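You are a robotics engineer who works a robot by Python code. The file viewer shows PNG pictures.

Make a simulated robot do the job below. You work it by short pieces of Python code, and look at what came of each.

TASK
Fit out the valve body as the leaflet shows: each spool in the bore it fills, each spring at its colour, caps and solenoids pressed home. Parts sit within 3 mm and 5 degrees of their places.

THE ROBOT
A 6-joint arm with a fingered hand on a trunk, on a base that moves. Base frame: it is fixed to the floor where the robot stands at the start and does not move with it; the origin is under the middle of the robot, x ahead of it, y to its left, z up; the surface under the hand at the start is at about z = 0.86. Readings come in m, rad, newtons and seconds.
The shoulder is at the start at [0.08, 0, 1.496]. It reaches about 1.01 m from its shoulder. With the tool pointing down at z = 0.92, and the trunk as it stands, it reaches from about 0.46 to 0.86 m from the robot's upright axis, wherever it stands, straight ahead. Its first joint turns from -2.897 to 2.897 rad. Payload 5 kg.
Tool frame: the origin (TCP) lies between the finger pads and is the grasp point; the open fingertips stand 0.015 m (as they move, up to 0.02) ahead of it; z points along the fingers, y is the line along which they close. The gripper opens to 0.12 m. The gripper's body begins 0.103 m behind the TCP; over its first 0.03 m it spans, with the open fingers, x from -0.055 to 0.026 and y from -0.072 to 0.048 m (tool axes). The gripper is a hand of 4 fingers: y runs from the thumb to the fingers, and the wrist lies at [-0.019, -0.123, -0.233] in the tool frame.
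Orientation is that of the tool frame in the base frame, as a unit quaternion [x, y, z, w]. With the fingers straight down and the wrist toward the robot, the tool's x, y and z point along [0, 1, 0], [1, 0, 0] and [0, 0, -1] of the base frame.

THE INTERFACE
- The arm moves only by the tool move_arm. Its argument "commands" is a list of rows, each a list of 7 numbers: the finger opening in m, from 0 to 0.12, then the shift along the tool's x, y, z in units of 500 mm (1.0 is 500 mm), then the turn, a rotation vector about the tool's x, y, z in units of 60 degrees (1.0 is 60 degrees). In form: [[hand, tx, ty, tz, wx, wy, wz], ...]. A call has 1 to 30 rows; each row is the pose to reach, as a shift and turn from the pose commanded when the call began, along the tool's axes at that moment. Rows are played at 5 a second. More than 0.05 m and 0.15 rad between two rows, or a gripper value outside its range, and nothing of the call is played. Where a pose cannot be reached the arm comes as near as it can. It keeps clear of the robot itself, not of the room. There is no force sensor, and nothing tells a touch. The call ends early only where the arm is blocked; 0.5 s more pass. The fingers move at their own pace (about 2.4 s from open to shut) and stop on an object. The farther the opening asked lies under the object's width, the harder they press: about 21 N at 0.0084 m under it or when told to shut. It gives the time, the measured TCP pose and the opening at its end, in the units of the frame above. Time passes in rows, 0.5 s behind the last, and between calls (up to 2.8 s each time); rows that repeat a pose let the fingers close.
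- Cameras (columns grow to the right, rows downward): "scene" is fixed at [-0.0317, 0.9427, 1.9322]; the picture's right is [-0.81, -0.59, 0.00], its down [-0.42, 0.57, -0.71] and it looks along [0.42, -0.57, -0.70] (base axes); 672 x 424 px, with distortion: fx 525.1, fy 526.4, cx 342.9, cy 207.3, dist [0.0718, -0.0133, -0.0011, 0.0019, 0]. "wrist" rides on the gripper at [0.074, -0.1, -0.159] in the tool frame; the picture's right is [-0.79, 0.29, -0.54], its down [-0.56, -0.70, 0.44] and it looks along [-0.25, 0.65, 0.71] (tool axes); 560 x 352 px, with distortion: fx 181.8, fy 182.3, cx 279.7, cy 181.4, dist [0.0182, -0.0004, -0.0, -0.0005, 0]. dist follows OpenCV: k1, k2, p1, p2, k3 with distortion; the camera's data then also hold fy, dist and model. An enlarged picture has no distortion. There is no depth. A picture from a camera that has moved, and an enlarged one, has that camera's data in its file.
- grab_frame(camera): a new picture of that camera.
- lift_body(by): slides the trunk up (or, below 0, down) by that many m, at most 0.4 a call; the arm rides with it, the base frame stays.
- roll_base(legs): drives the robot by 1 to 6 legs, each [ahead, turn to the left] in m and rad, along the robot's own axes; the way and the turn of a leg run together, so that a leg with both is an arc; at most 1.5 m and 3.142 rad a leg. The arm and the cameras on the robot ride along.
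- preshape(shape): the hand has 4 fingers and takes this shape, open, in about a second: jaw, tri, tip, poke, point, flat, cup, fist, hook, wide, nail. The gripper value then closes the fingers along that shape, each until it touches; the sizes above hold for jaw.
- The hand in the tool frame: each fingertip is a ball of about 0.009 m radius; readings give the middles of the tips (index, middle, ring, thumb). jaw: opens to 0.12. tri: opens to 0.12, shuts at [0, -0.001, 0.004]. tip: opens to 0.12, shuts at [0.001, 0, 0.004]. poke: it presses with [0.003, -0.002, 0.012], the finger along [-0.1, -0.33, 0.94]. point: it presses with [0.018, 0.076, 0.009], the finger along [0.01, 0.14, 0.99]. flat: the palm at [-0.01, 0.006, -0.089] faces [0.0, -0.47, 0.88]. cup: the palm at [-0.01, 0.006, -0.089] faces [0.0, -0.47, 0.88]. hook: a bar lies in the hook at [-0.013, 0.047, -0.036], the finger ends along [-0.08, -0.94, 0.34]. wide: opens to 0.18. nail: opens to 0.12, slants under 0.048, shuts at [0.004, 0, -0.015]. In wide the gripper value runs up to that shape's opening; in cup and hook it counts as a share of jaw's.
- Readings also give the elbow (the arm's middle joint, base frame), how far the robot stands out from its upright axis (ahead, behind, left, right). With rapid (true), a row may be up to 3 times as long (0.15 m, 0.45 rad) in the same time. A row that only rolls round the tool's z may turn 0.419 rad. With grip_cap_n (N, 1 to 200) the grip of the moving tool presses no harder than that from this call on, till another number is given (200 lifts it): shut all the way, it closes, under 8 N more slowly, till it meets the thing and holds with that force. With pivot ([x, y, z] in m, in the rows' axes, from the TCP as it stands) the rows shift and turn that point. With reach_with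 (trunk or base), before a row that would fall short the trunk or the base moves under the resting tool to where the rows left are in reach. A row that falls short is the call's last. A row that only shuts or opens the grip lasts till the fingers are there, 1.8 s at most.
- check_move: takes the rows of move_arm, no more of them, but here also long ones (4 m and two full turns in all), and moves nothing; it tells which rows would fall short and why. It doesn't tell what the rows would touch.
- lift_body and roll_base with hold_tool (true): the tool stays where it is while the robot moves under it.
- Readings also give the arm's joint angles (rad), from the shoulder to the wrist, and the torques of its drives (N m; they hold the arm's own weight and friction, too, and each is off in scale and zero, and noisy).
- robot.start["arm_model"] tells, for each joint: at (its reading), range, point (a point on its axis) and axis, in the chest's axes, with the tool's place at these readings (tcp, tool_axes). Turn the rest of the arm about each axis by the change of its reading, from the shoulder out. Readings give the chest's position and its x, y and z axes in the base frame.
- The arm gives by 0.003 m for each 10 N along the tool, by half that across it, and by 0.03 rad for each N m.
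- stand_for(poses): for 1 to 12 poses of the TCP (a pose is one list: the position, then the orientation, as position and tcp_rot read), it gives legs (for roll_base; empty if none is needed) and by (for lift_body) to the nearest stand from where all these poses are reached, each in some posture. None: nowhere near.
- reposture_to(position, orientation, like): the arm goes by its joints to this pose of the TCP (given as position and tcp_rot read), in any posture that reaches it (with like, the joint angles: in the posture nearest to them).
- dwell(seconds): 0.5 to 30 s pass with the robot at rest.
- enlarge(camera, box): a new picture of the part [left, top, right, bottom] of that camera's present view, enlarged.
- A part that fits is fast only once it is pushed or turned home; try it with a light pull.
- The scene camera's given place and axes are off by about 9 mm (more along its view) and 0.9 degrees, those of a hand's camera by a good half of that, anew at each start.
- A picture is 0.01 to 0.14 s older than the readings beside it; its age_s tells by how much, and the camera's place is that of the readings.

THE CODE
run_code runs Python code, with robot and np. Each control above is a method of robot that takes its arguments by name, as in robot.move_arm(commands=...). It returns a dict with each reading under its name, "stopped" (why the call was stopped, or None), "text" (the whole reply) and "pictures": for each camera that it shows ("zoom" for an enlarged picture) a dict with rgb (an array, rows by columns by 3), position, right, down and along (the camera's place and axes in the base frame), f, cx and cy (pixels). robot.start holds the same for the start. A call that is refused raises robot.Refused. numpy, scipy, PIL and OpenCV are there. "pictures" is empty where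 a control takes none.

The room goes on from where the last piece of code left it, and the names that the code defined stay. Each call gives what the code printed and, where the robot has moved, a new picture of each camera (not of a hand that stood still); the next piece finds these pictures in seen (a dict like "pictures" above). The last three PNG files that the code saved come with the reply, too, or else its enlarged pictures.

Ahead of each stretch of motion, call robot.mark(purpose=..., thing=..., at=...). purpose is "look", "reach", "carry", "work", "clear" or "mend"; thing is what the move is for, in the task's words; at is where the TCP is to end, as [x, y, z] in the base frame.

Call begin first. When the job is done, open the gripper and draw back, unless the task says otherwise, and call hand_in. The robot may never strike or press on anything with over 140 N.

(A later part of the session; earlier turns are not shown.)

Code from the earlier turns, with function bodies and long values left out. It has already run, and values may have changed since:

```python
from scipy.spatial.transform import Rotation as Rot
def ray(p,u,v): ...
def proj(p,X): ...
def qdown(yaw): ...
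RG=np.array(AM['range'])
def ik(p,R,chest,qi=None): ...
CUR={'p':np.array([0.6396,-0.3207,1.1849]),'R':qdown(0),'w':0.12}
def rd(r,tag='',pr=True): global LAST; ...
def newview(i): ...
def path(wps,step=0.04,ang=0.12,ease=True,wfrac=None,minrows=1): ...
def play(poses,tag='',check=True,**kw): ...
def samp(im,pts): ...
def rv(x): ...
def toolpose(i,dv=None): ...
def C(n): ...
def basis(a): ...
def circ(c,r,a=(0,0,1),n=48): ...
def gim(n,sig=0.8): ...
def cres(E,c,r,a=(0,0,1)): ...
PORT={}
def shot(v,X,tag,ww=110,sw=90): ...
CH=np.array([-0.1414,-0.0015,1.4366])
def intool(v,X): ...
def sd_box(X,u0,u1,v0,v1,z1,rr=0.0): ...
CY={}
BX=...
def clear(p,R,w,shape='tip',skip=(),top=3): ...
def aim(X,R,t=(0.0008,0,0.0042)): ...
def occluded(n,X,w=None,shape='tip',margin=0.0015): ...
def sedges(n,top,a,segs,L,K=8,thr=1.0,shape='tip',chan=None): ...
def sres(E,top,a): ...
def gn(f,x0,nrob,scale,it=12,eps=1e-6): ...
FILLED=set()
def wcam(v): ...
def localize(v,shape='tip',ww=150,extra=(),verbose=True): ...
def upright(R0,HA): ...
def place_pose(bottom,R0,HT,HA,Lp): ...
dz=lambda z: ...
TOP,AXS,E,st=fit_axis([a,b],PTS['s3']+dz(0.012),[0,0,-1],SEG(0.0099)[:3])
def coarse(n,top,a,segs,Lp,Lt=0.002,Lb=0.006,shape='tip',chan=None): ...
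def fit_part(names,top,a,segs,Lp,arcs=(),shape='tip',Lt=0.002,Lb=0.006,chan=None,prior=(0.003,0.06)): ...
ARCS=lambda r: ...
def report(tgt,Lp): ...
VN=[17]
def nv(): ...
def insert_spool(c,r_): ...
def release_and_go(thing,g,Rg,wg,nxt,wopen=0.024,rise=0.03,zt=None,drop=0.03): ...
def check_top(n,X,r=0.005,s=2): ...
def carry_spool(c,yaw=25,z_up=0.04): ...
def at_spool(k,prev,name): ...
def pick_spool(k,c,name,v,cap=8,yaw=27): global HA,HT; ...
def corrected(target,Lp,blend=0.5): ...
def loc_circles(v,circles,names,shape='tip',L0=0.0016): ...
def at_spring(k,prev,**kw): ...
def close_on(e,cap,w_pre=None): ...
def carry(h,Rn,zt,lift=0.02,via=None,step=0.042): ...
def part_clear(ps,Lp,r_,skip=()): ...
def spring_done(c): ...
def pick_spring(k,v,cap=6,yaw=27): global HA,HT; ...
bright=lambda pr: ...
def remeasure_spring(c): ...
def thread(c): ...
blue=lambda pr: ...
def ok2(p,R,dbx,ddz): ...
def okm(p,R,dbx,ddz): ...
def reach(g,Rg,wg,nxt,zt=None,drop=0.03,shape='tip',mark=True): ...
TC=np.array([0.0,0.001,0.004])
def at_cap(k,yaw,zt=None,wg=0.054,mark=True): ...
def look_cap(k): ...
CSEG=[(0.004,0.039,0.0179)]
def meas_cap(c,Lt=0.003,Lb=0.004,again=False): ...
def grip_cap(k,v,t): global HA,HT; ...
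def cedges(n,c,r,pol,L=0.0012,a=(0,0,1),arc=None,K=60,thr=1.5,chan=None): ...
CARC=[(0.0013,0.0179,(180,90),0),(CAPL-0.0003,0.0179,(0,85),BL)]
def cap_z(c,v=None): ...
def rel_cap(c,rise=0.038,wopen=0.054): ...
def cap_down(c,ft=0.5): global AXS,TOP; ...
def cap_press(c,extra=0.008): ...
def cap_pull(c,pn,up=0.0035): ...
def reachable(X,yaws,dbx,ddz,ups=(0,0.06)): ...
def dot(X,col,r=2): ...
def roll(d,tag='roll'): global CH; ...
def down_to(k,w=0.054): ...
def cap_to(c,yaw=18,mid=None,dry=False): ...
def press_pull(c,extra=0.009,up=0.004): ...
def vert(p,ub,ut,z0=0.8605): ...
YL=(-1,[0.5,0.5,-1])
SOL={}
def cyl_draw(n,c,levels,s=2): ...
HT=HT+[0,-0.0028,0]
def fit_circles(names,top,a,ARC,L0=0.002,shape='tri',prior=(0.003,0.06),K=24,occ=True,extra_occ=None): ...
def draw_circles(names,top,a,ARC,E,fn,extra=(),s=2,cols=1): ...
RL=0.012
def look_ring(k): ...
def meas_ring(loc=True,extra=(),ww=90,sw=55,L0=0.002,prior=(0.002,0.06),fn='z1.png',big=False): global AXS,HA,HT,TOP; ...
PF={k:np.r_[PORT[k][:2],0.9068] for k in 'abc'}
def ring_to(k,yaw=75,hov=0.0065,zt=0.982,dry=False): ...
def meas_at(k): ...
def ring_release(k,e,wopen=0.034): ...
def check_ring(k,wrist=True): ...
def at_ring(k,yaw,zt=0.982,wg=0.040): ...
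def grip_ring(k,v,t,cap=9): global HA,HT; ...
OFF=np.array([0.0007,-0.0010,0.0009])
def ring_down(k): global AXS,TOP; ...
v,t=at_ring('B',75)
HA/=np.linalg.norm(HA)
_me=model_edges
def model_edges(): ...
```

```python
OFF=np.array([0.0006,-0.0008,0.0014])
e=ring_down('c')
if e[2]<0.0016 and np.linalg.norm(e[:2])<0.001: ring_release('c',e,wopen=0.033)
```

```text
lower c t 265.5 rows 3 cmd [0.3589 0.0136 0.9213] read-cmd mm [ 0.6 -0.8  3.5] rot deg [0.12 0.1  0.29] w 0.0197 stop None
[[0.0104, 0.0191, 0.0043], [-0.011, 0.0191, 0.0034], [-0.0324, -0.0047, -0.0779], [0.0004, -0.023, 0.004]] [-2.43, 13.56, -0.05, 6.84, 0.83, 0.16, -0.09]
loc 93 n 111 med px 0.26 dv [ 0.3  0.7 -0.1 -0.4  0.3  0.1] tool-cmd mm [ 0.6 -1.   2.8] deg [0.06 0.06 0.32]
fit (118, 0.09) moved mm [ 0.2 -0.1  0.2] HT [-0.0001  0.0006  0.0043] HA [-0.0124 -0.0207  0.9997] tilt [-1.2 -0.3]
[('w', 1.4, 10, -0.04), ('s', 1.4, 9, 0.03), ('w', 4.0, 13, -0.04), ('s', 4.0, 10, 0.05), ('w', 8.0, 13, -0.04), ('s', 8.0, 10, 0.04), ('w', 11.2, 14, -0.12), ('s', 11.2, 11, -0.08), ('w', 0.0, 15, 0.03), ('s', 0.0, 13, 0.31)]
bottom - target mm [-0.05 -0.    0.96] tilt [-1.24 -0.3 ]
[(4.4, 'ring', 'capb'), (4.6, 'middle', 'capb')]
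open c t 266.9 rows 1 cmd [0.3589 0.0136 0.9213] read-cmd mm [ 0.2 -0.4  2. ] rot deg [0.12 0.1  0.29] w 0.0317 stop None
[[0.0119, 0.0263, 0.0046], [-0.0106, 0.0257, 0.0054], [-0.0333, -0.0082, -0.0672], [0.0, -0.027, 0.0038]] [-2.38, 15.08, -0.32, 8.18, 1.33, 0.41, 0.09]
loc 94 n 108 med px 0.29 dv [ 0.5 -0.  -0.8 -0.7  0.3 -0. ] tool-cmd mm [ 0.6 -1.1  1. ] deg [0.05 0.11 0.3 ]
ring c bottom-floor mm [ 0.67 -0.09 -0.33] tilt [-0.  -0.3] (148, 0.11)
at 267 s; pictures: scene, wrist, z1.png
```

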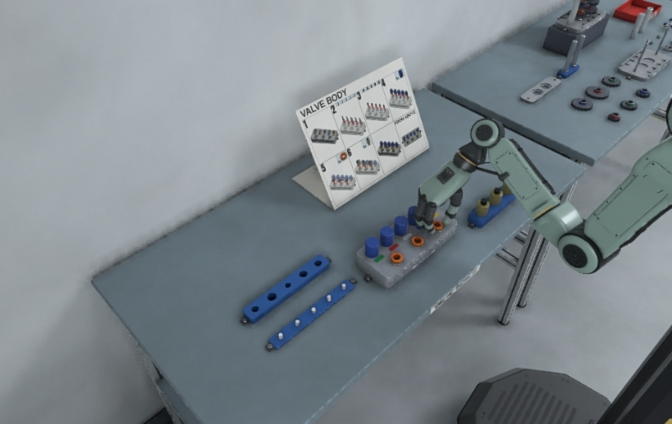

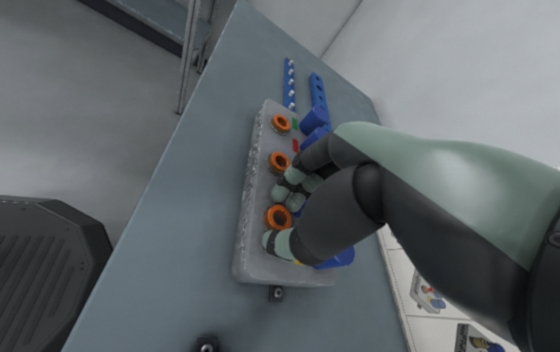

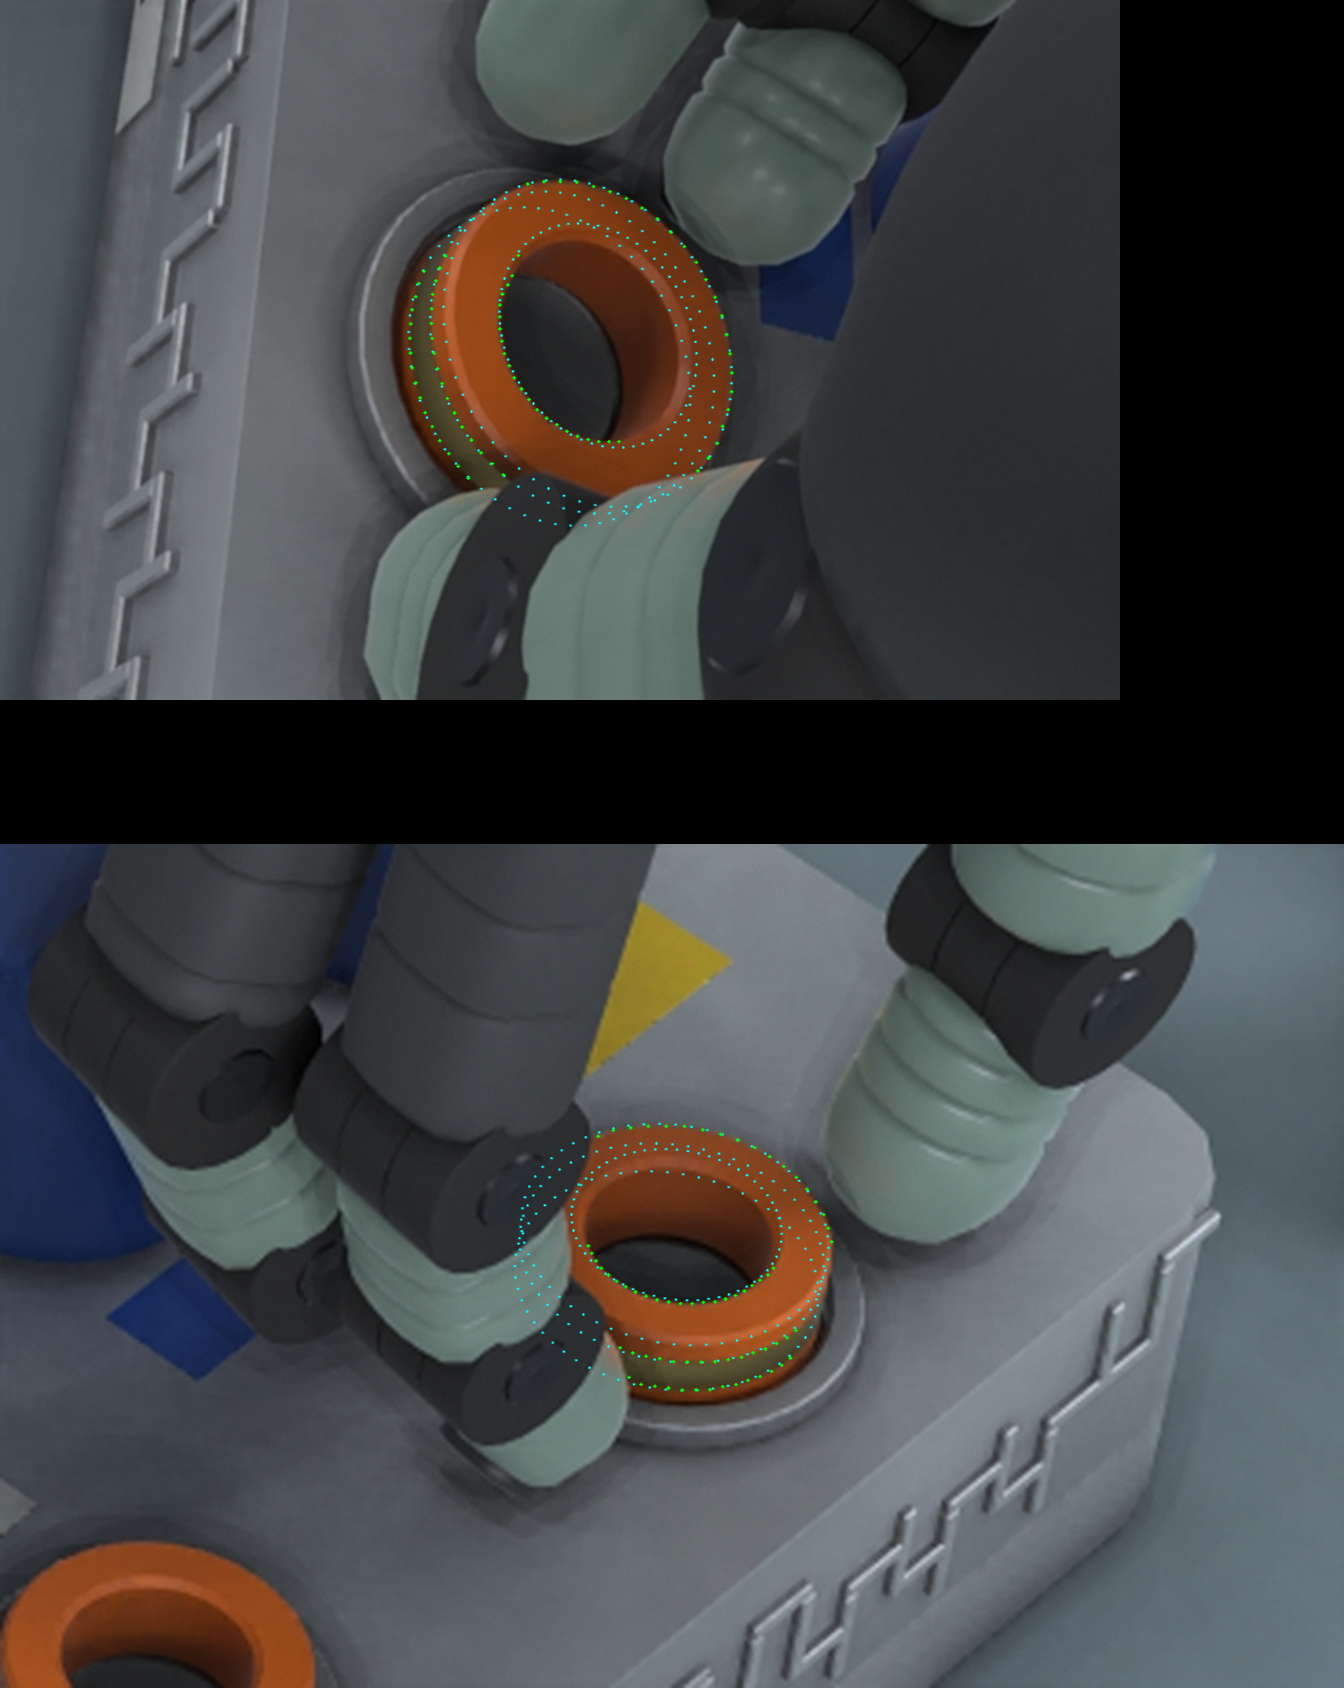

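```python
CY['ringc']=(PF['c'],0.015,0.9188)
HAS=np.array([-0.03,-0.005,1]); HAS/=np.linalg.norm(HAS)
GD=0.011
for k in '123':
    s=f'sol {k}: '
    for y in (-20,-5,10,20,30,40,50):
        R=upright(qdown(y),HAS); g=aim(np.r_[SOL[k][:2],0.9243-GD],R,TC)
        s+=f"{y} {clear(g,R,0.048,'tri',skip=('sol'+k,'knob'+k),top=1)[0]} {okm(g,R,0,0)[0]} {okm(g+dz(0.075),R,0,0)[0]}; "
    print(s)
for k in 'abc':
    s=f'port {k}: '
    for y in (-20,-5,10,20,30,40,50):
        R=upright(qdown(y),HAS); g=aim(np.r_[PF[k][:2],0.9548-GD-0.001],R,TC)
        s+=f"{y} {clear(g,R,0.024,'tri',top=1)[0]} {clear(g,R,0.038,'tri',top=1)[0][0]} {okm(g+dz(0.045),R,0,0)[0]}; "
    print(s)
print(CSEG,CARC)
```

```text
sol 1: -20 (15.6, 'middle', 'solrack') True True; -5 (16.6, 'middle', 'solrack') True True; 10 (15.9, 'index', 'solrack') True True; 20 (15.4, 'thumb', 'solrack') True True; 30 (14.8, 'thumb', 'solrack') True True; 40 (13.5, 'thumb', 'sol2') True False; 50 (6.2, 'thumb', 'sol2') True False; 
sol 2: -20 (15.6, 'middle', 'solrack') True True; -5 (16.5, 'middle', 'solrack') True True; 10 (15.9, 'index', 'solrack') True True; 20 (15.4, 'thumb', 'solrack') True True; 30 (10.9, 'index', 'sol1') True True; 40 (4.1, 'index', 'sol1') True False; 50 (-1.6, 'index', 'sol1') True False; 
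sol 3: -20 (15.5, 'middle', 'solrack') True True; -5 (16.4, 'middle', 'solrack') True True; 10 (15.8, 'index', 'solrack') True True; 20 (15.5, 'thumb', 'solrack') True True; 30 (10.7, 'index', 'sol2') True False; 40 (3.9, 'index', 'sol2') True False; 50 (-1.8, 'index', 'sol2') False False; 
port a: -20 (6.1, 'middle', 'capr') 0.7 True; -5 (5.8, 'middle', 'capr') 1.2 True; 10 (8.1, 'index', 'capg') 2.5 True; 20 (9.0, 'middle', 'capg') 3.3 True; 30 (6.9, 'middle', 'capg') 1.3 True; 40 (6.3, 'middle', 'capg') 1.3 True; 50 (7.2, 'middle', 'capg') 3.2 True; 
port b: -20 (2.4, 'index', 'capw') -3.1 True; -5 (3.6, 'middle', 'capw') -1.8 True; 10 (1.3, 'middle', 'capw') -4.0 True; 20 (1.5, 'middle', 'capw') -3.1 True; 30 (3.1, 'middle', 'capw') -0.2 True; 40 (6.1, 'middle', 'capw') 4.4 True; 50 (10.0, 'middle', 'capw') 10.0 True; 
port c: -20 (6.7, 'middle', 'capy') 1.2 True; -5 (6.2, 'index', 'capb') 1.0 True; 10 (7.7, 'index', 'capb') 2.2 True; 20 (7.8, 'middle', 'capb') 2.2 True; 30 (6.0, 'middle', 'capb') 0.6 True; 40 (5.6, 'middle', 'capb') 0.7 True; 50 (6.8, 'middle', 'capb') 3.0 True; 
[(0.004, 0.039, 0.0179)] [(0.0013, 0.0179, (180, 90), 0), (0.041499999999999995, 0.0179, (0, 85), (-1, [-0.5, -0.5, 1]))]
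at 267 s; pictures: none, as the robot has not moved
```

```python
GD=0.009; SL=0.036
yel=lambda pr:(0.5*(pr[...,0]+pr[...,1])-pr[...,2])
SSEG=[(0.003,0.034,0.016)]
SARC=[(0.0012,0.016,(115,30),YL),(0.0012,0.016,(245,30),YL),(0.0358,0.016,(0,80),YL),(-0.0098,0.009,(180,85),1),(0.0,0.009,(0,75),1)]
def look_sol(k):
    T0=np.r_[SOL[k][:2],0.9243]
    v=nv(); newview(v); a,b=shot(v,T0-dz(0.012),'g',125,70)
    t,aa,E,st=fit_part([a],T0,[0,0,-1.],SSEG,SL,SARC,shape='tri',Lt=0.004,Lb=0.004,chan=yel,prior=(0.002,0.002))
    print(LAST['fingertips'],'top in tool by readings',intool(v,T0),'by picture',intool(v,t),st)
    draw_circles([a,b],t,aa,SARC,E,'z1.png',s=2,cols=1); return v,t
def at_sol(k,yaw=15,zt=0.972,wg=0.048,rise=0.04):
    R=upright(qdown(yaw),HAS); g=aim(np.r_[SOL[k][:2],0.9243-GD],R,TC)-OFF
    p0=CUR['p'].copy(); R0=CUR['R']; w0=CUR['w']; d=g-p0; d[2]=0; L=np.linalg.norm(d); d/=L
    def Rf(f): return R0@rv(f*Rot.from_matrix(R0.T@R).as_rotvec())
    a=p0+d*0.004+dz(rise); zt=max(zt,a[2]+0.006); a2=p0+d*0.03; a2[2]=zt; b=g-d*0.03; b[2]=max(0.968,zt-0.025); c=g-d*0.004; c[2]=g[2]+0.04
    ps=path([(p0+dz(0.015),R0,w0,0.015),(a,R0,w0,0.03),(a2,Rf(0.25),wg,0.04),(b,R,wg,0.045),(c,R,wg,0.03),(g+dz(0.018),R,wg,0.022),(g,R,wg,0.012)])
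    cl=sorted([clear(p+OFF,R_,w,'tri',skip=('body',),top=1)[0] for p,R_,w in ps[1:]]); print(cl[:6]); assert cl[0][0]>2
    robot.mark(purpose='reach',thing='solenoid',at=g.tolist())
    play(ps,'at sol '+k); return look_sol(k)
OFF=np.array([0.0005,-0.001,0.0008])
v,t=at_sol('1')
```

```text
[(8.8, 'middle', 'sol1'), (8.8, 'middle', 'sol1'), (10.2, 'middle', 'sol1'), (10.3, 'middle', 'capb'), (19.2, 'middle', 'capb'), (19.6, 'thumb', 'knob1')]
at sol 1 t 270.2 rows 14 cmd [ 0.2972 -0.1283  0.9185] read-cmd mm [ 1.3 -2.2  0.8] rot deg [0.2  0.08 0.21] w 0.0451 stop None
[[0.012, 0.034, 0.0054], [-0.0113, 0.0328, 0.0045], [-0.0335, -0.0077, -0.0659], [0.0005, -0.0338, 0.0038]] top in tool by readings [ 0.0018  0.0008 -0.0049] by picture [ 0.0029  0.0021 -0.0041] (16, 46, 0.05, [np.float64(2.82)])
at 270 s; pictures: scene, wrist, z1.png
```

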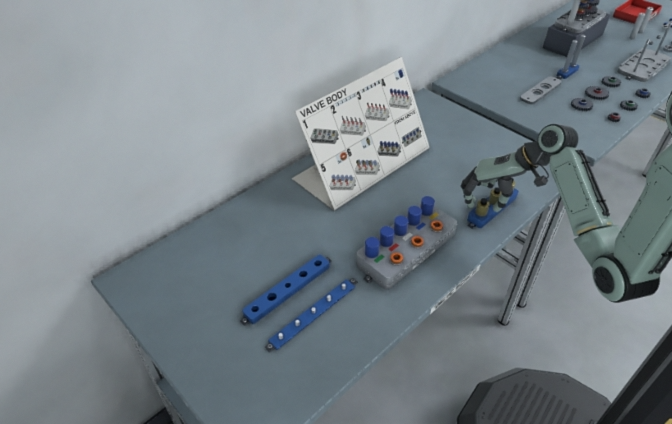

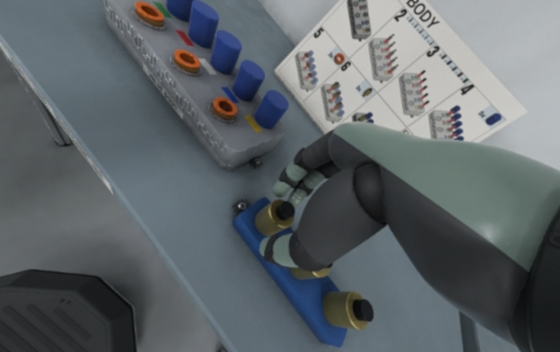

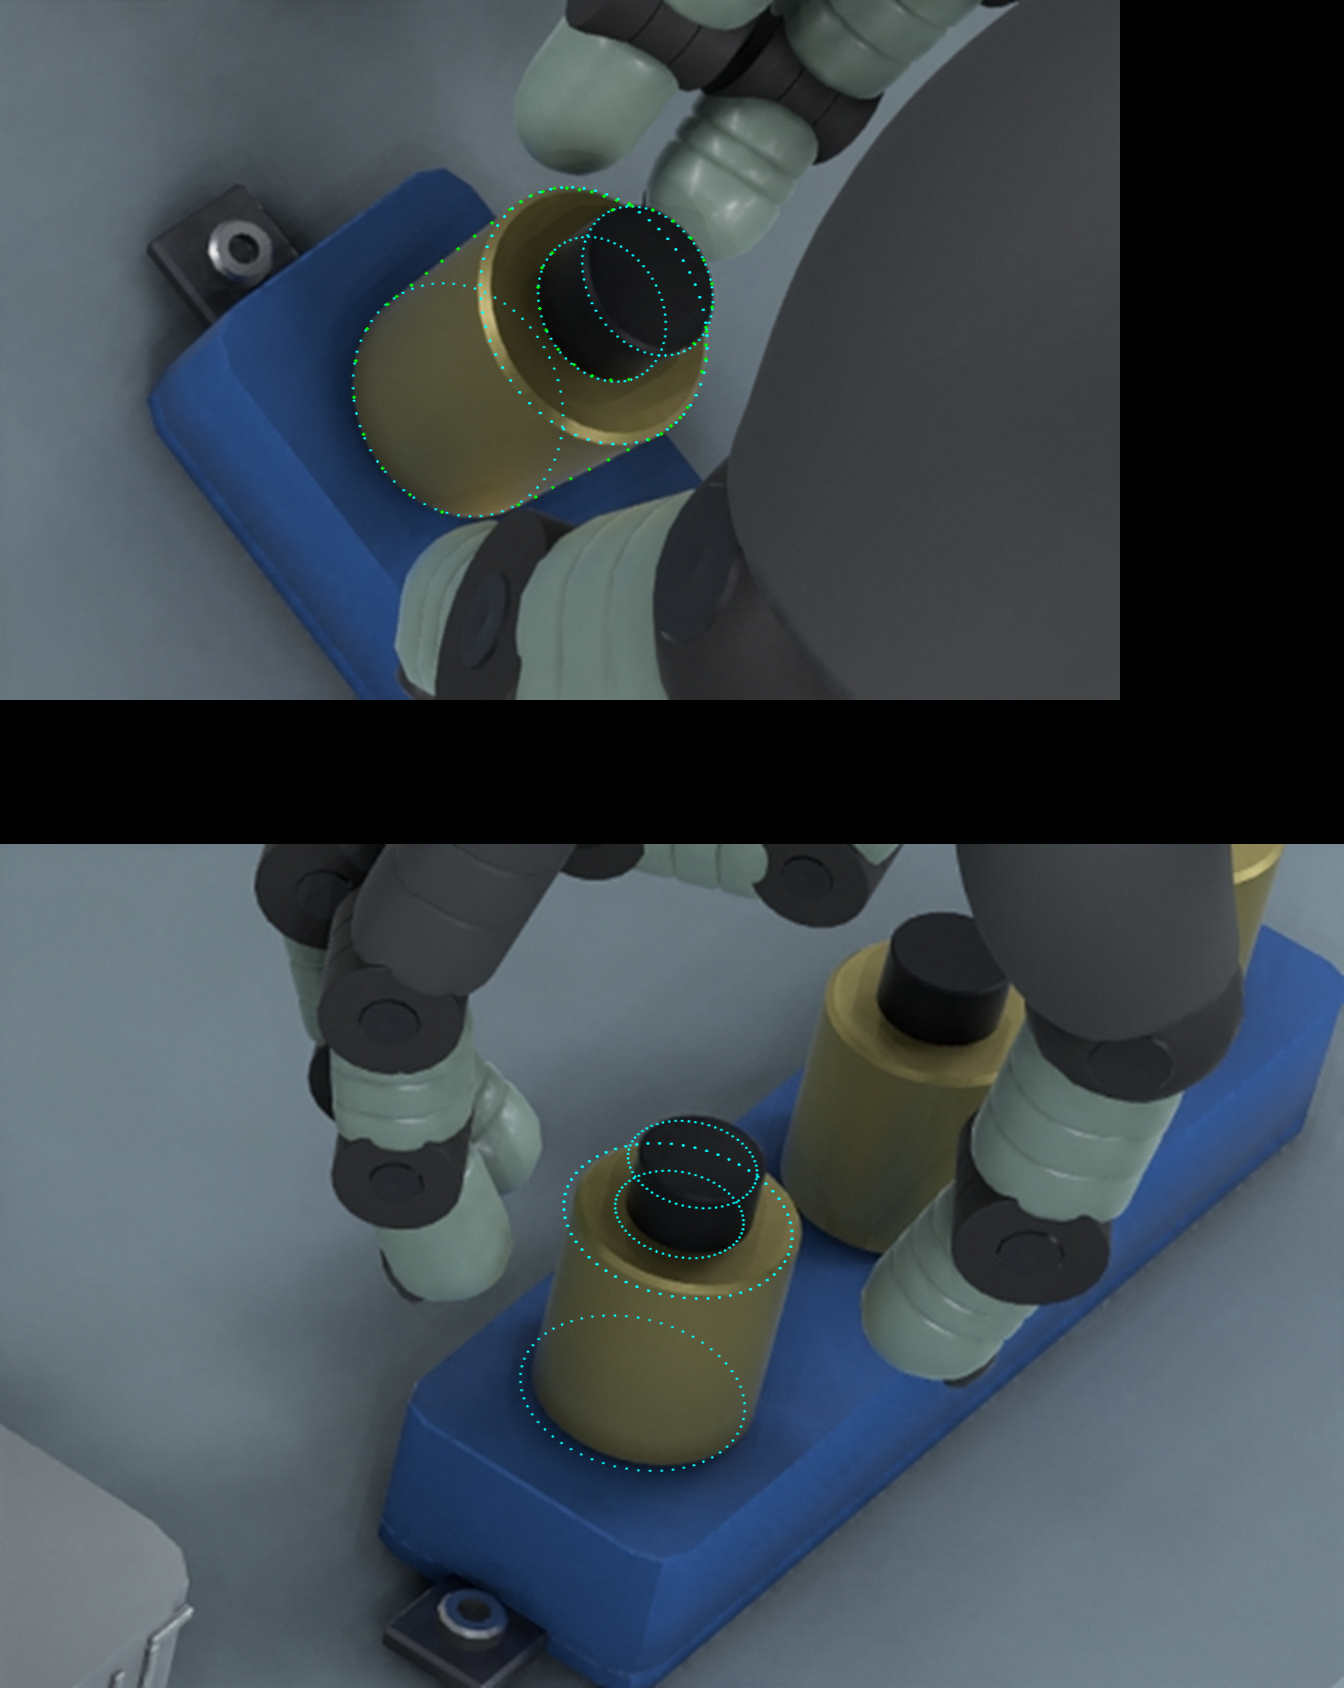

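```python
def grip_sol(k,v,t,cap=20):
    global HT,HA
    want=np.array([0.0003,-0.0005,0.0042-GD]); e=intool(v,t)-want; e[2]=np.clip(e[2],-0.002,0.002)
    r=close_on(e,cap); print(r['joint torques']); assert r['width']>0.018
    T0=np.r_[SOL[k][:2],0.9243]; v=nv(); newview(v); localize(v,'tri'); a,b=shot(v,T0-dz(0.012),'g',125,70)
    t,aa,E,st=fit_part([a,b],T0,[0,0,-1.],SSEG,SL,SARC,shape='tri',Lt=0.003,Lb=0.003,chan=yel,prior=(0.002,0.03))
    HT=intool(v,t); HA=toolpose(v)[1].T@aa; print('top',t,'tilt',np.degrees(aa[:2]).round(1),'HT',HT,'HA',HA,st)
    draw_circles([a,b],t,aa,SARC,E,'z1.png',s=1,cols=2); CY.pop('sol'+k); CY.pop('knob'+k)
grip_sol('1',v,t)
```

```text
close t 271.6 rows 2 cmd [ 0.299  -0.125   0.9178] read-cmd mm [ 1.  -1.2  1.4] rot deg [ 0.13 -0.01  0.21] w 0.0227 stop None
[[0.0112, 0.0179, 0.0047], [-0.0111, 0.0189, 0.005], [-0.0335, -0.0077, -0.0659], [0.0001, -0.0261, 0.0041]]
[-1.46, 8.33, 0.76, 8.59, 1.1, 0.76, 0.0]
loc 96 n 287 med px 0.32 dv [ 0.8  0.1  0.6  0.3  0.9 -0.5] tool-cmd mm [ 1.3 -1.5  2. ] deg [0.15 0.05 0.18]
top [ 0.298  -0.1268  0.9257] tilt [ 0.2 -0.3] HT [ 0.0005 -0.0023 -0.0059] HA [-0.038  -0.0033  0.9993] (15, 77, 0.09, [np.float64(2.76), np.float64(2.19)])
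at 272 s; pictures: scene, wrist, z1.png
```

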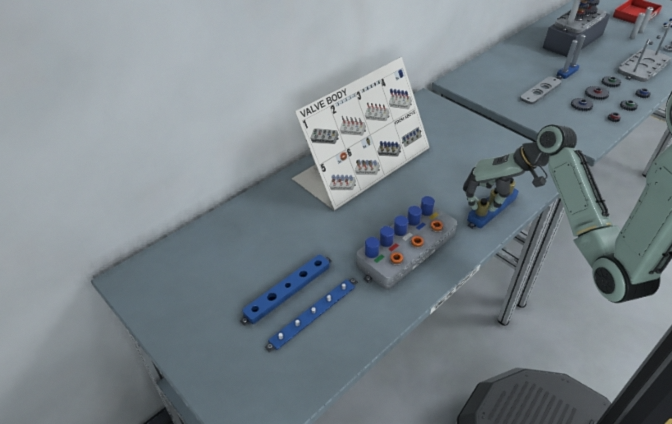

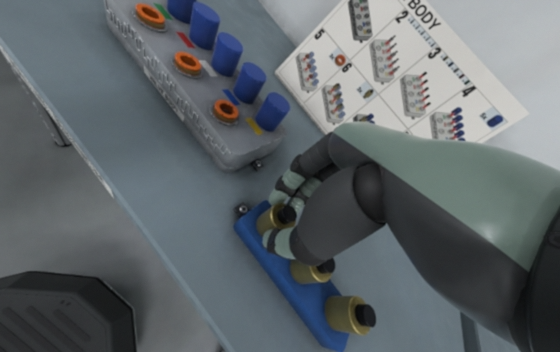

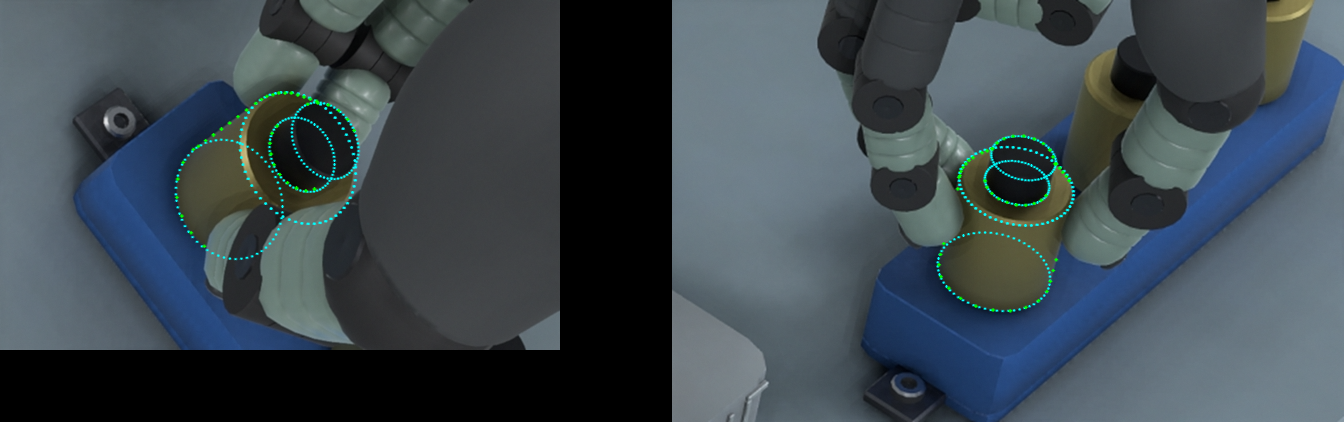

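```python
for k in '23': SOL[k][:3]+=[-0.0006,0.002,0.0014]; CY['sol'+k]=(SOL[k][:3].copy(),0.016,0.9257); CY['knob'+k]=(SOL[k][:3].copy(),0.009,0.9357)
BX['solrack']=BX['solrack'][:4]+(0.890,0.003)
STEM=0.029; RT={k:PF[k]+dz(RL) for k in 'abc'}
PN={'a':'left','b':'middle','c':'right'}
def sol_to(k,yaw=18,hov=0.003,dry=False):
    Lp=SL+STEM; h,Rn=place_pose(RT[k]+dz(hov),qdown(yaw),HT,HA,Lp); h=h-OFF
    p0=CUR['p'].copy(); R0=CUR['R']; d=h-p0; d[2]=0; L=np.linalg.norm(d); d/=L; zt=h[2]+0.012
    a=p0+dz(STEM+0.005); b=p0+d*0.015+dz(STEM+0.025); c=p0+d*0.055; c[2]=zt; e=h-d*0.02; e[2]=zt
    Rm=R0@rv(0.25*Rot.from_matrix(R0.T@Rn).as_rotvec())
    ps=path([(a,R0,0,0.009),(b,R0,0,0.025),(c,Rm,0,0.038),(e,Rn,0,0.04),(h+dz(0.005),Rn,0,0.018),(h,Rn,0,0.008)])
    pc=part_clear(ps,Lp,0.009,skip=('ring'+k,)); pb=part_clear(ps,SL,0.016); hc=sorted([clear(p+OFF,R,0.024,'tri',top=1)[0] for p,R,w in ps])[:2]
    bot=np.array([p+OFF+R@(HT+HA*Lp) for p,R,w in ps]); bd=(sd_box(bot,*BX['body'])-0.009).min(); print(pc,pb,hc,'body',bd)
    if dry: return
    assert pc[0][0]>5 and pb[0][0]>5 and hc[0][0]>3 and bd>0.004
    robot.mark(purpose='carry',thing=f'solenoid into the {PN[k]} port',at=(h-dz(hov+STEM)).tolist())
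    r=play(ps,'hover '+k); print(r['fingertips'],r['joint torques'])
    return meas_sol(k)
def meas_sol(k,again=False,big=True):
    global HT,HA,TOP,AXS
    v=nv(); newview(v); localize(v,'tri'); tp,tR=toolpose(v); t0=tp+tR@HT; a0=tR@HA
    a,b=shot(v,t0+a0*0.03,'h',125,75)
    TOP,AXS,E,st=fit_part([a,b],t0,a0,SSEG,SL,SARC,shape='tri',Lt=0.003,Lb=0.004,chan=yel,prior=(0.003,0.1))
    HT=tR.T@(TOP-tp); HA=tR.T@AXS
    print('fit',st,'moved mm',((TOP-t0)*1000).round(1),'HT',HT,'HA',HA); report(RT[k],SL+STEM)
    draw_circles([a,b],TOP,AXS,list(SARC)+[(SL+STEM,SR,0,0)],E,'z1.png',s=2 if big else 1,cols=1 if big else 2,extra=[circ(RT[k],0.0102)])
    return TOP+AXS*(SL+STEM)-RT[k]
SR=0.0085
e=sol_to('a')
```

```text
[(15.0, 'ringb'), (15.0, 'ringc'), (34.0, 'capr'), (36.9, 'sol2')] [(29.3, 'capr'), (30.1, 'sol2'), (30.4, 'capg'), (32.0, 'ringa')] [(18.9, 'thumb', 'solrack'), (27.2, 'middle', 'capr')] body 0.006200000000000103
hover a t 275.0 rows 15 cmd [0.385  0.1725 0.9801] read-cmd mm [ 0.  -1.4 -0.3] rot deg [-0.21 -0.19  0.07] w 0.0209 stop None
[[0.0123, 0.0171, 0.0053], [-0.0108, 0.0195, 0.0042], [-0.0332, -0.0049, -0.0773], [0.0003, -0.0242, 0.0033]] [-1.92, 13.71, -0.32, 9.91, 0.49, 1.4, 0.0]
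loc 97 n 237 med px 0.22 dv [ 0.4 -0.3  0.3  0.1  0.4 -0.7] tool-cmd mm [ 0.1 -1.7 -0.5] deg [-0.19 -0.15  0.04]
fit (10, 70, 0.1, [np.float64(2.36), np.float64(1.72)]) moved mm [ 1.7 -0.  -0.4] HT [-0.0001 -0.0007 -0.0055] HA [-0.0436 -0.0174  0.9989]
bottom - target mm [ 0.75 -1.57  1.29] tilt [-0.51 -0.75]
at 275 s; pictures: scene, wrist, z1.png
```

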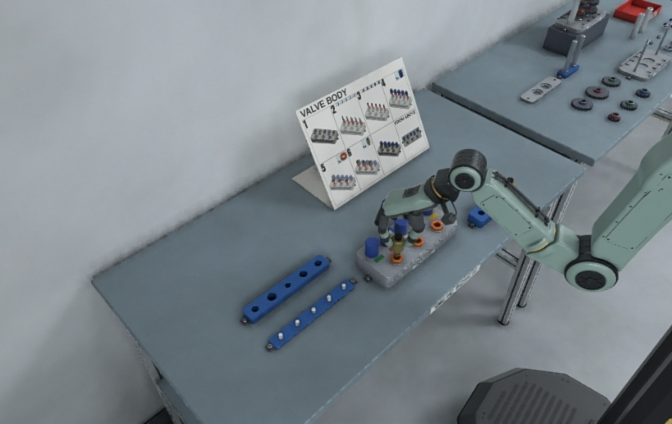

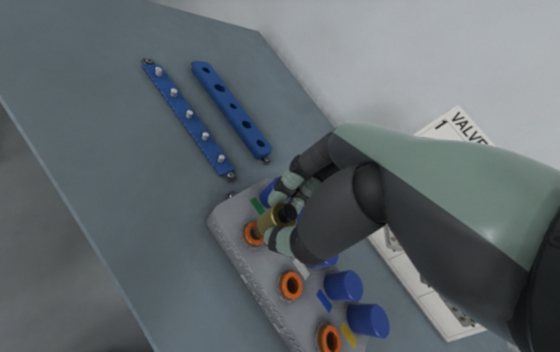

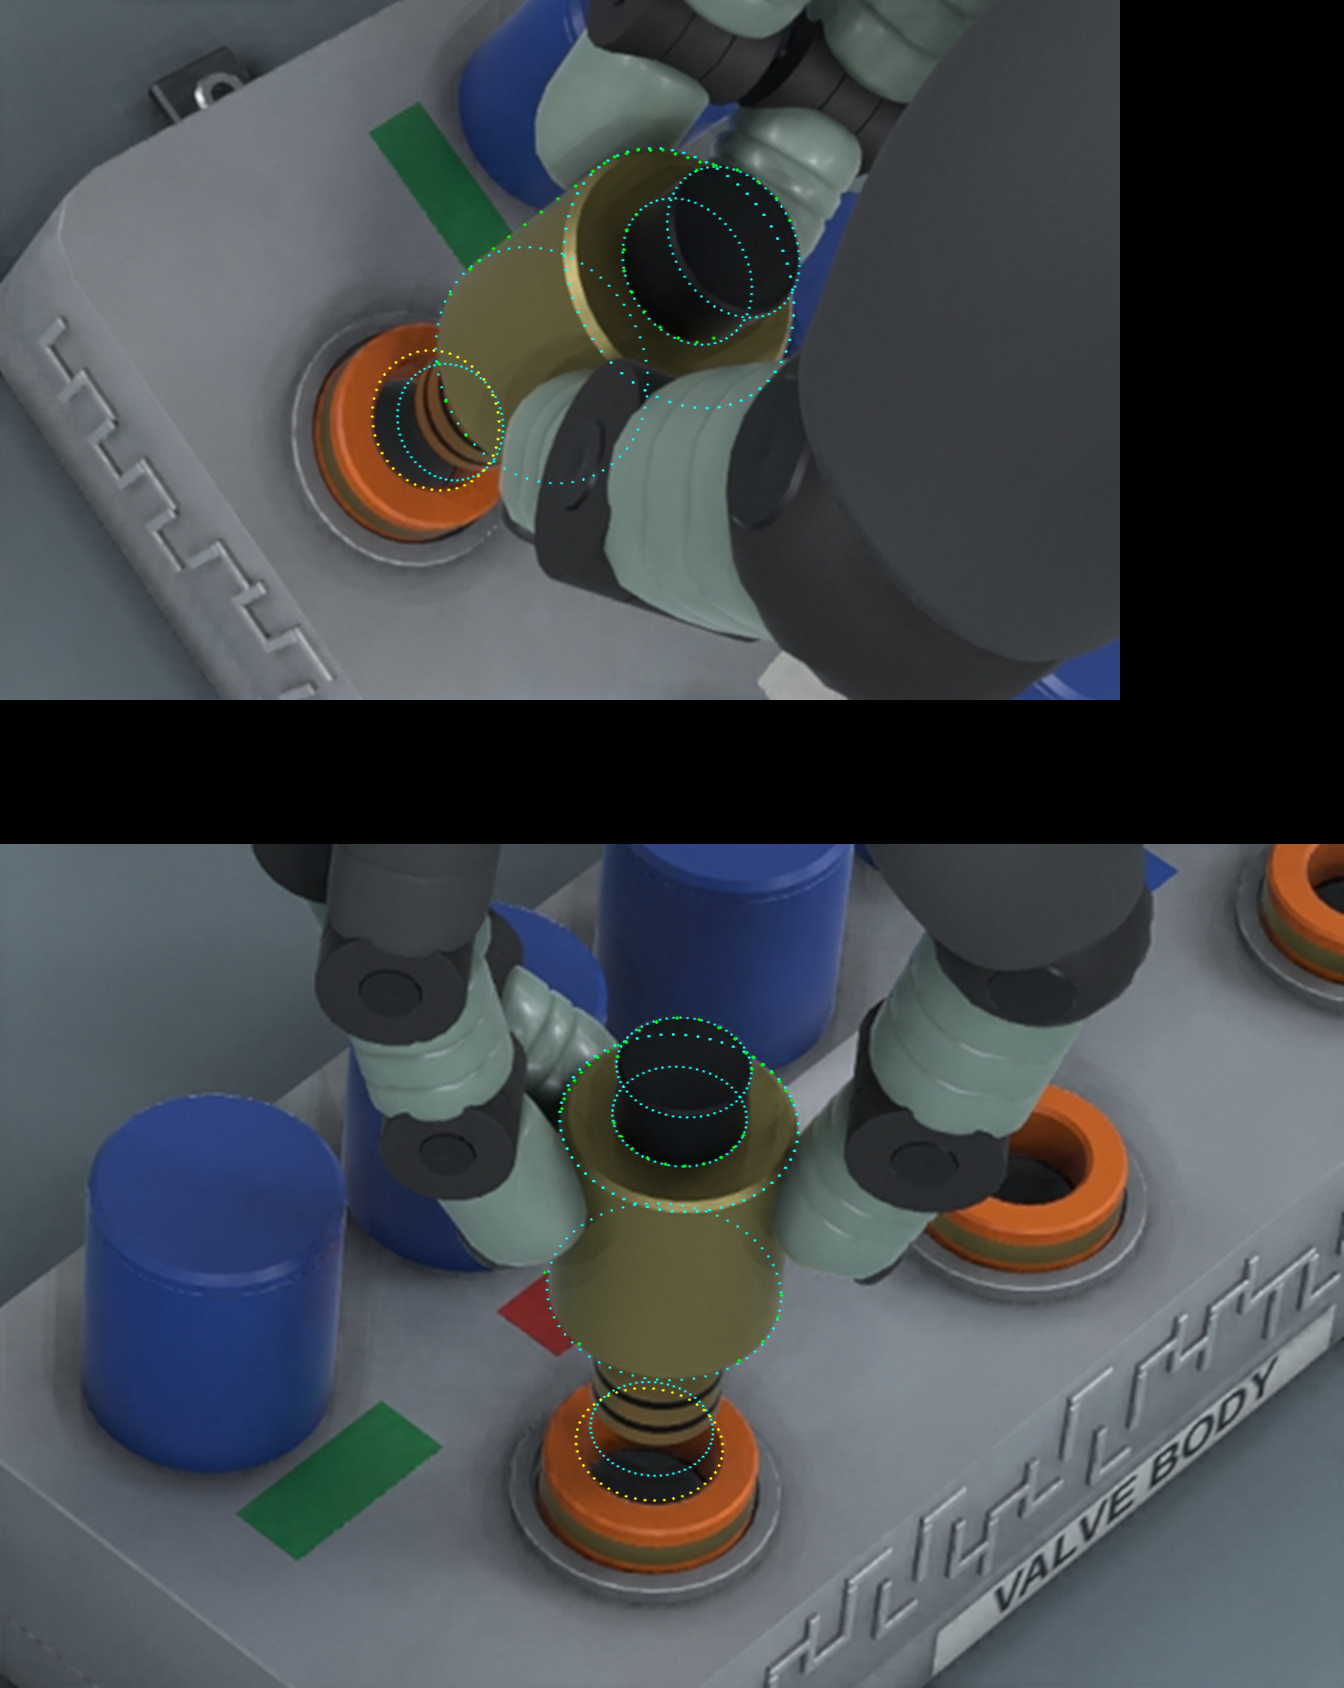

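```python
v=VN[0]
a,b=shot(v,TOP+AXS*(SL+0.022),'stem',45,30)
# radial profile along the stem's near side
for n in (a,b):
    p=C(n); u=p['position']-(TOP+AXS*0.055); u-=AXS*(u@AXS); u/=np.linalg.norm(u)
    ss=np.arange(0.040,0.066,0.0001); X=TOP+np.outer(ss,AXS)+0.0088*u; pr=samp(gim(n),proj(p,X)[None])[0]
    Lm=pr.mean(1); i=[j for j in range(5,len(ss)-5) if Lm[j]==Lm[max(0,j-12):j+12].min() and Lm[max(0,j-12):j+12].max()-Lm[j]>12]
    g=np.gradient(Lm); print(n,'dark minima at',(ss[i]*1000).round(1),'falling',[round(ss[j]*1000,1) for j in range(3,len(ss)-3) if g[j]==g[max(0,j-8):j+8].min() and g[j]<-1.5],'rising',[round(ss[j]*1000,1) for j in range(3,len(ss)-3) if g[j]==g[max(0,j-8):j+8].max() and g[j]>1.5])
draw_circles([a,b],TOP,AXS,[(SL+0.022,0.0088,0,0),(SL,0.016,0,0)],[],'z1.png',s=2,cols=1)
```

```text
w97_stem dark minima at [49.4 54.9 58.5] falling [np.float64(47.7), np.float64(48.8), np.float64(53.8), np.float64(57.9)] rising [np.float64(50.5), np.float64(55.5)]
s97_stem dark minima at [44.5 50.  54.7 59.3] falling [np.float64(43.9), np.float64(49.0), np.float64(53.9), np.float64(58.0)] rising [np.float64(50.7), np.float64(55.8)]
at 275 s; pictures: z1.png
```

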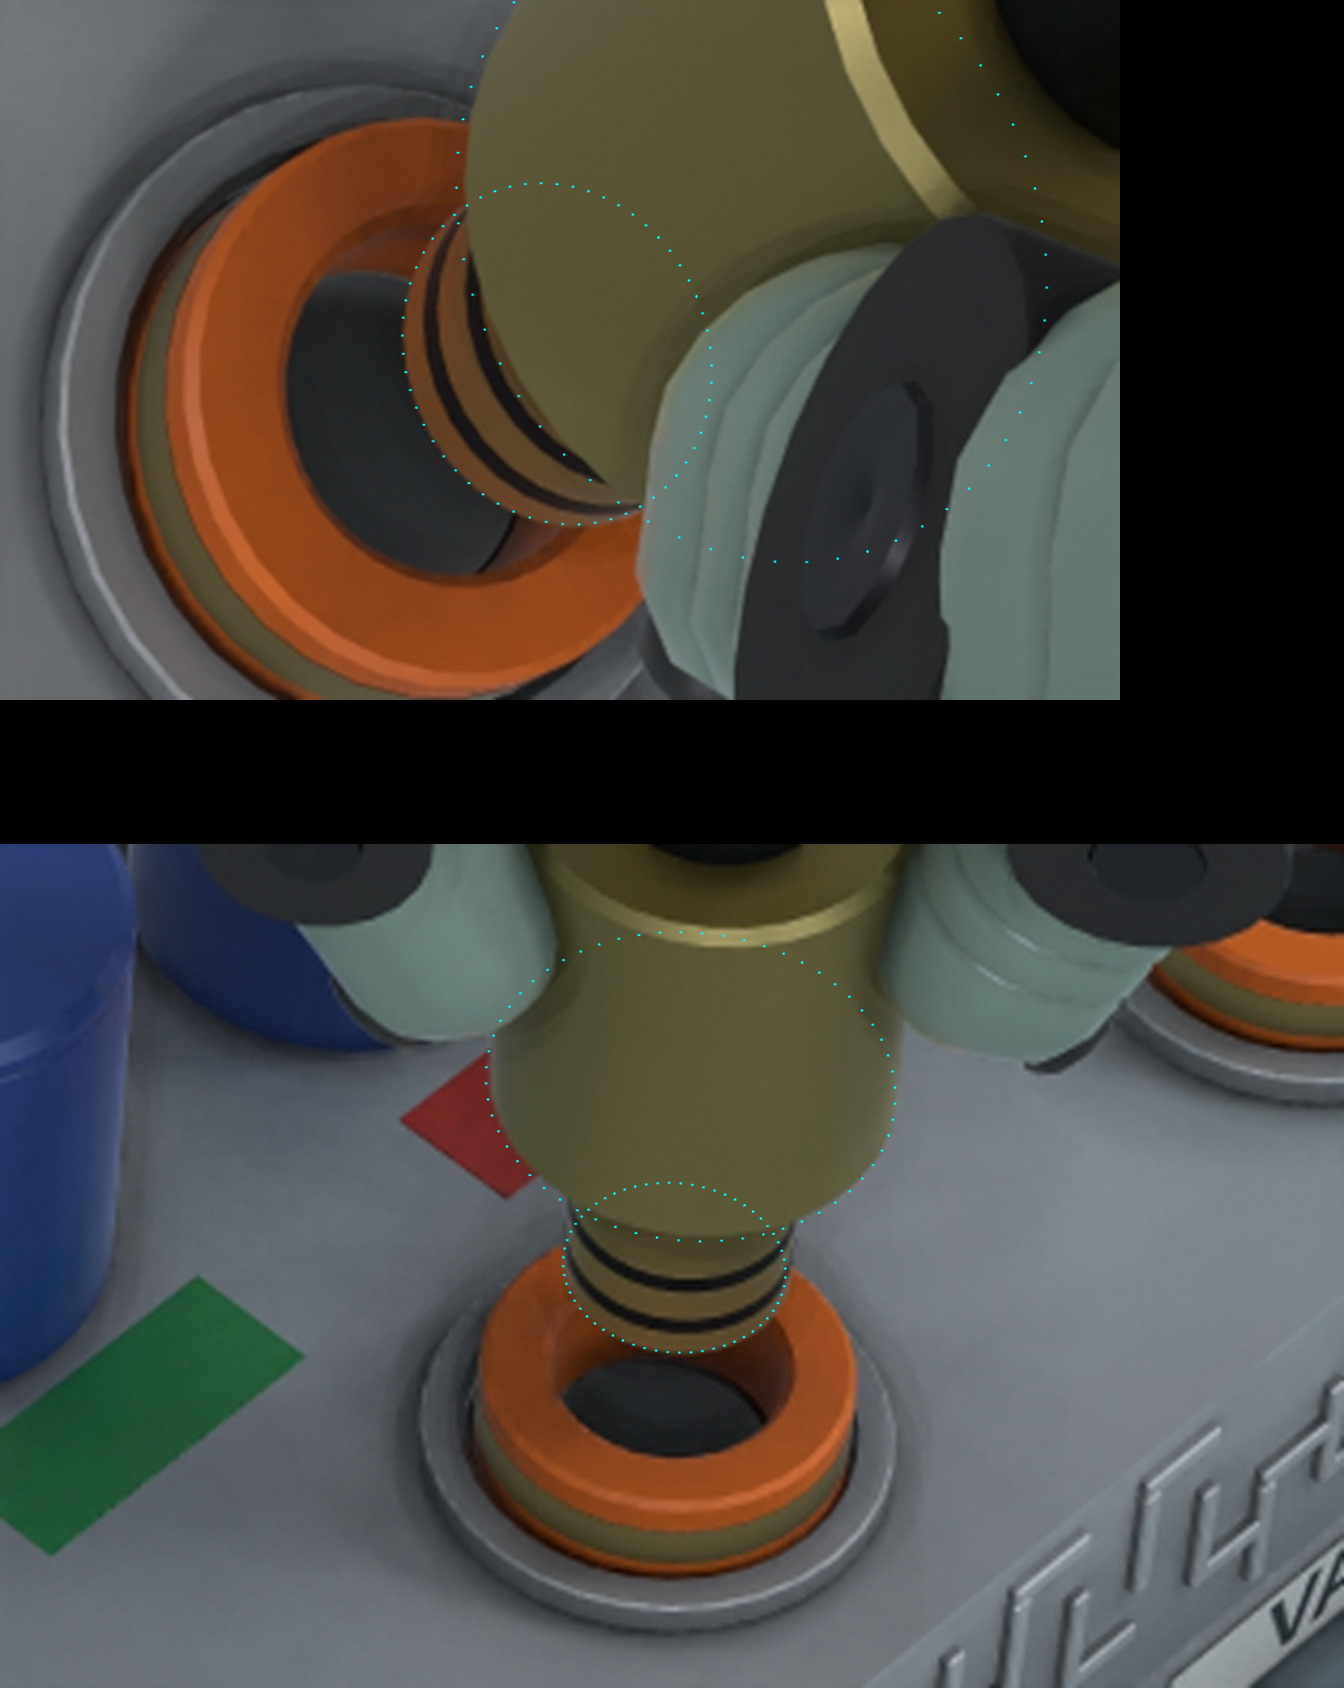

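```python
STEM=0.024; SR=0.0088
SARC=[(0.0012,0.016,(115,30),YL),(0.0012,0.016,(245,30),YL),(0.0354,0.016,(0,80),YL),(-0.0098,0.009,(180,85),1),(0.0,0.009,(0,75),1)]
STARC=[(0.0506,0.0088,(0,60),1),(0.0539,0.0088,(0,60),-1),(0.0557,0.0088,(0,60),1)]
def fit_mixed(spec,top,a,prior=(0.003,0.1),Ls=(0.001,0.0008,0.0006)):
    """spec: list of (names, arcs); silhouettes of the body from the first entry"""
    a0=np.array(a,float); a0/=np.linalg.norm(a0); e1,e2,_=basis(a0); x=np.zeros(5); top=np.array(top,float)
    def un(x): aa=a0+x[3]*e1+x[4]*e2; return top+x[:3],aa/np.linalg.norm(aa)
    for L in Ls:
        t,aa=un(x); EA=[]; E=sum([sedges(n,t,aa,SSEG,L*0.8,shape='tri',chan=yel) for n in spec[0][0]],[])
        for names,ARC in spec:
            for (s_,r_,arc,pol) in ARC:
                for n in names:
                    e=cedges(n,t+aa*s_,r_,pol,L,a=aa,arc=arc,K=12,thr=1.2)
                    if len(e)>2:
                        p=C(n); Xs=[]
                        for _,uv in e:
                            o,d=ray(p,*uv); Xs.append(o+d*((t+aa*s_-o)@aa)/(d@aa))
                        Xs=np.array(Xs); oc=occluded(n,Xs,shape='tri',margin=0.0005)
                        if s_>SL:   # hidden under the body's lower edge or inside the ring
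                            o=p['position']; D=o-Xs; Y=Xs+D*(((t+aa*(SL-0.0005)-Xs)@aa)/(D@aa))[:,None]; oc|=np.linalg.norm(Y-(t+aa*(SL-0.0005)),axis=1)<0.0168; oc|=Xs[:,2]<0.9192
                        e=[q for q,o_ in zip(e,oc) if not o_]
                    if len(e)>2: EA.append((s_,r_,e))
        def f(x):
            t,aa=un(x); return np.r_[sres(E,t,aa) if E else [],np.concatenate([0.8*cres(e,t+aa*s_,r_,aa) for s_,r_,e in EA]),x[:3]/prior[0]*0.15,x[3:]/prior[1]*0.15]
        nr=len(E)+sum(len(e[2]) for e in EA); x,res,H=gn(f,x,nr,0.15)
    t,aa=un(x); per=[(e[0][0][0],round(s_*1000,1),len(e),round(float(np.median(cres(e,t+aa*s_,r_,aa))),2)) for s_,r_,e in EA]
    return t,aa,E+sum([e[2] for e in EA],[]),(nr,round(float(np.median(np.abs(res[:nr]))),2),per)
def meas_sol(k,again=False,big=True):
    global HT,HA,TOP,AXS
    v=VN[0] if again else nv()
    if not again: newview(v); localize(v,'tri')
    tp,tR=toolpose(v); t0=tp+tR@HT; a0=tR@HA
    a,b=shot(v,t0+a0*0.024,'h',115,70)
    t,aa,E,st=fit_part([a,b],t0,a0,SSEG,SL,SARC,shape='tri',Lt=0.003,Lb=0.004,chan=yel,prior=(0.003,0.1))
    spec=[([a,b],SARC)]
    if (t+aa*0.0506)[2]>0.920: spec.append((shot(v,t+aa*0.056,'stem',45,30),STARC))
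    TOP,AXS,E,st=fit_mixed(spec,t,aa)
    HT=tR.T@(TOP-tp); HA=tR.T@AXS
    print('fit',st,'moved mm',((TOP-t0)*1000).round(1),'HT',HT,'HA',HA); report(RT[k],SL+STEM)
    draw_circles([a,b],TOP,AXS,list(SARC)+[(0.058,SR,0,0)],E,'z1.png',s=2 if big else 1,cols=1 if big else 2,extra=[circ(RT[k],0.0102)])
    return TOP+AXS*(SL+STEM)-RT[k]
e=meas_sol('a',again=True,big=False)
```

```text
fit (62, 0.11, [('w', 35.4, 6, -0.15), ('s', 35.4, 5, -0.24), ('s', -9.8, 3, 0.27), ('w', 0.0, 5, 0.09), ('s', 0.0, 8, 0.04), ('s', 50.6, 7, 0.06), ('s', 53.9, 12, 0.01), ('s', 55.7, 4, -0.03)]) moved mm [-0.8 -1.6 -0.6] HT [-0.0013 -0.0019 -0.0049] HA [-0.1105  0.1298  0.9854]
bottom - target mm [ 9.67 -4.18  6.36] tilt [ 8.69 -1.8 ]
at 275 s; pictures: z1.png
```

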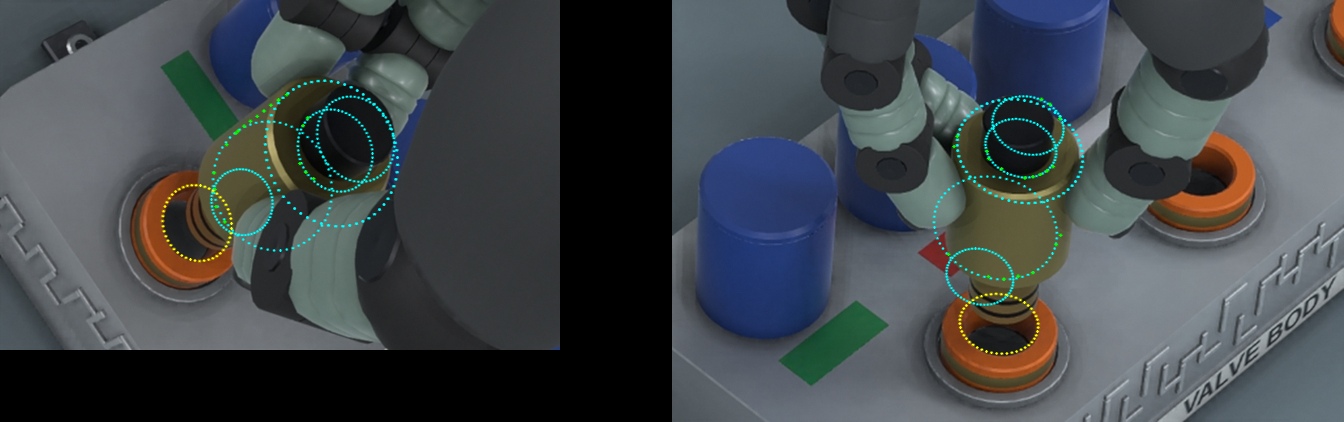

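```python
HT=np.array([-0.0001,-0.0007,-0.0055]); HA=np.array([-0.0436,-0.0174,0.9989])
e=meas_sol('a',big=False)
```

```text
loc 98 n 235 med px 0.21 dv [ 0.4 -0.3  0.3  0.2  0.4 -0.7] tool-cmd mm [ 0.1 -1.7 -0.5] deg [-0.19 -0.15  0.03]
fit (166, 0.08, [('w', 1.2, 11, -0.18), ('s', 1.2, 12, -0.3), ('s', 1.2, 8, -0.09), ('w', 35.4, 7, -0.11), ('s', 35.4, 9, 0.01), ('w', -9.8, 9, 0.08), ('s', -9.8, 12, -0.08), ('w', 0.0, 12, -0.12), ('s', 0.0, 12, -0.1), ('w', 50.6, 6, -0.08), ('s', 50.6, 12, 0.08), ('w', 53.9, 10, -0.08), ('s', 53.9, 12, 0.12), ('w', 55.7, 12, -0.13), ('s', 55.7, 12, -0.03)]) moved mm [-0.   0.   0.1] HT [-0.0001 -0.0007 -0.0056] HA [-0.0435 -0.0168  0.9989]
bottom - target mm [ 0.75 -1.53  6.35] tilt [-0.49 -0.73]
at 275 s; pictures: z1.png
```

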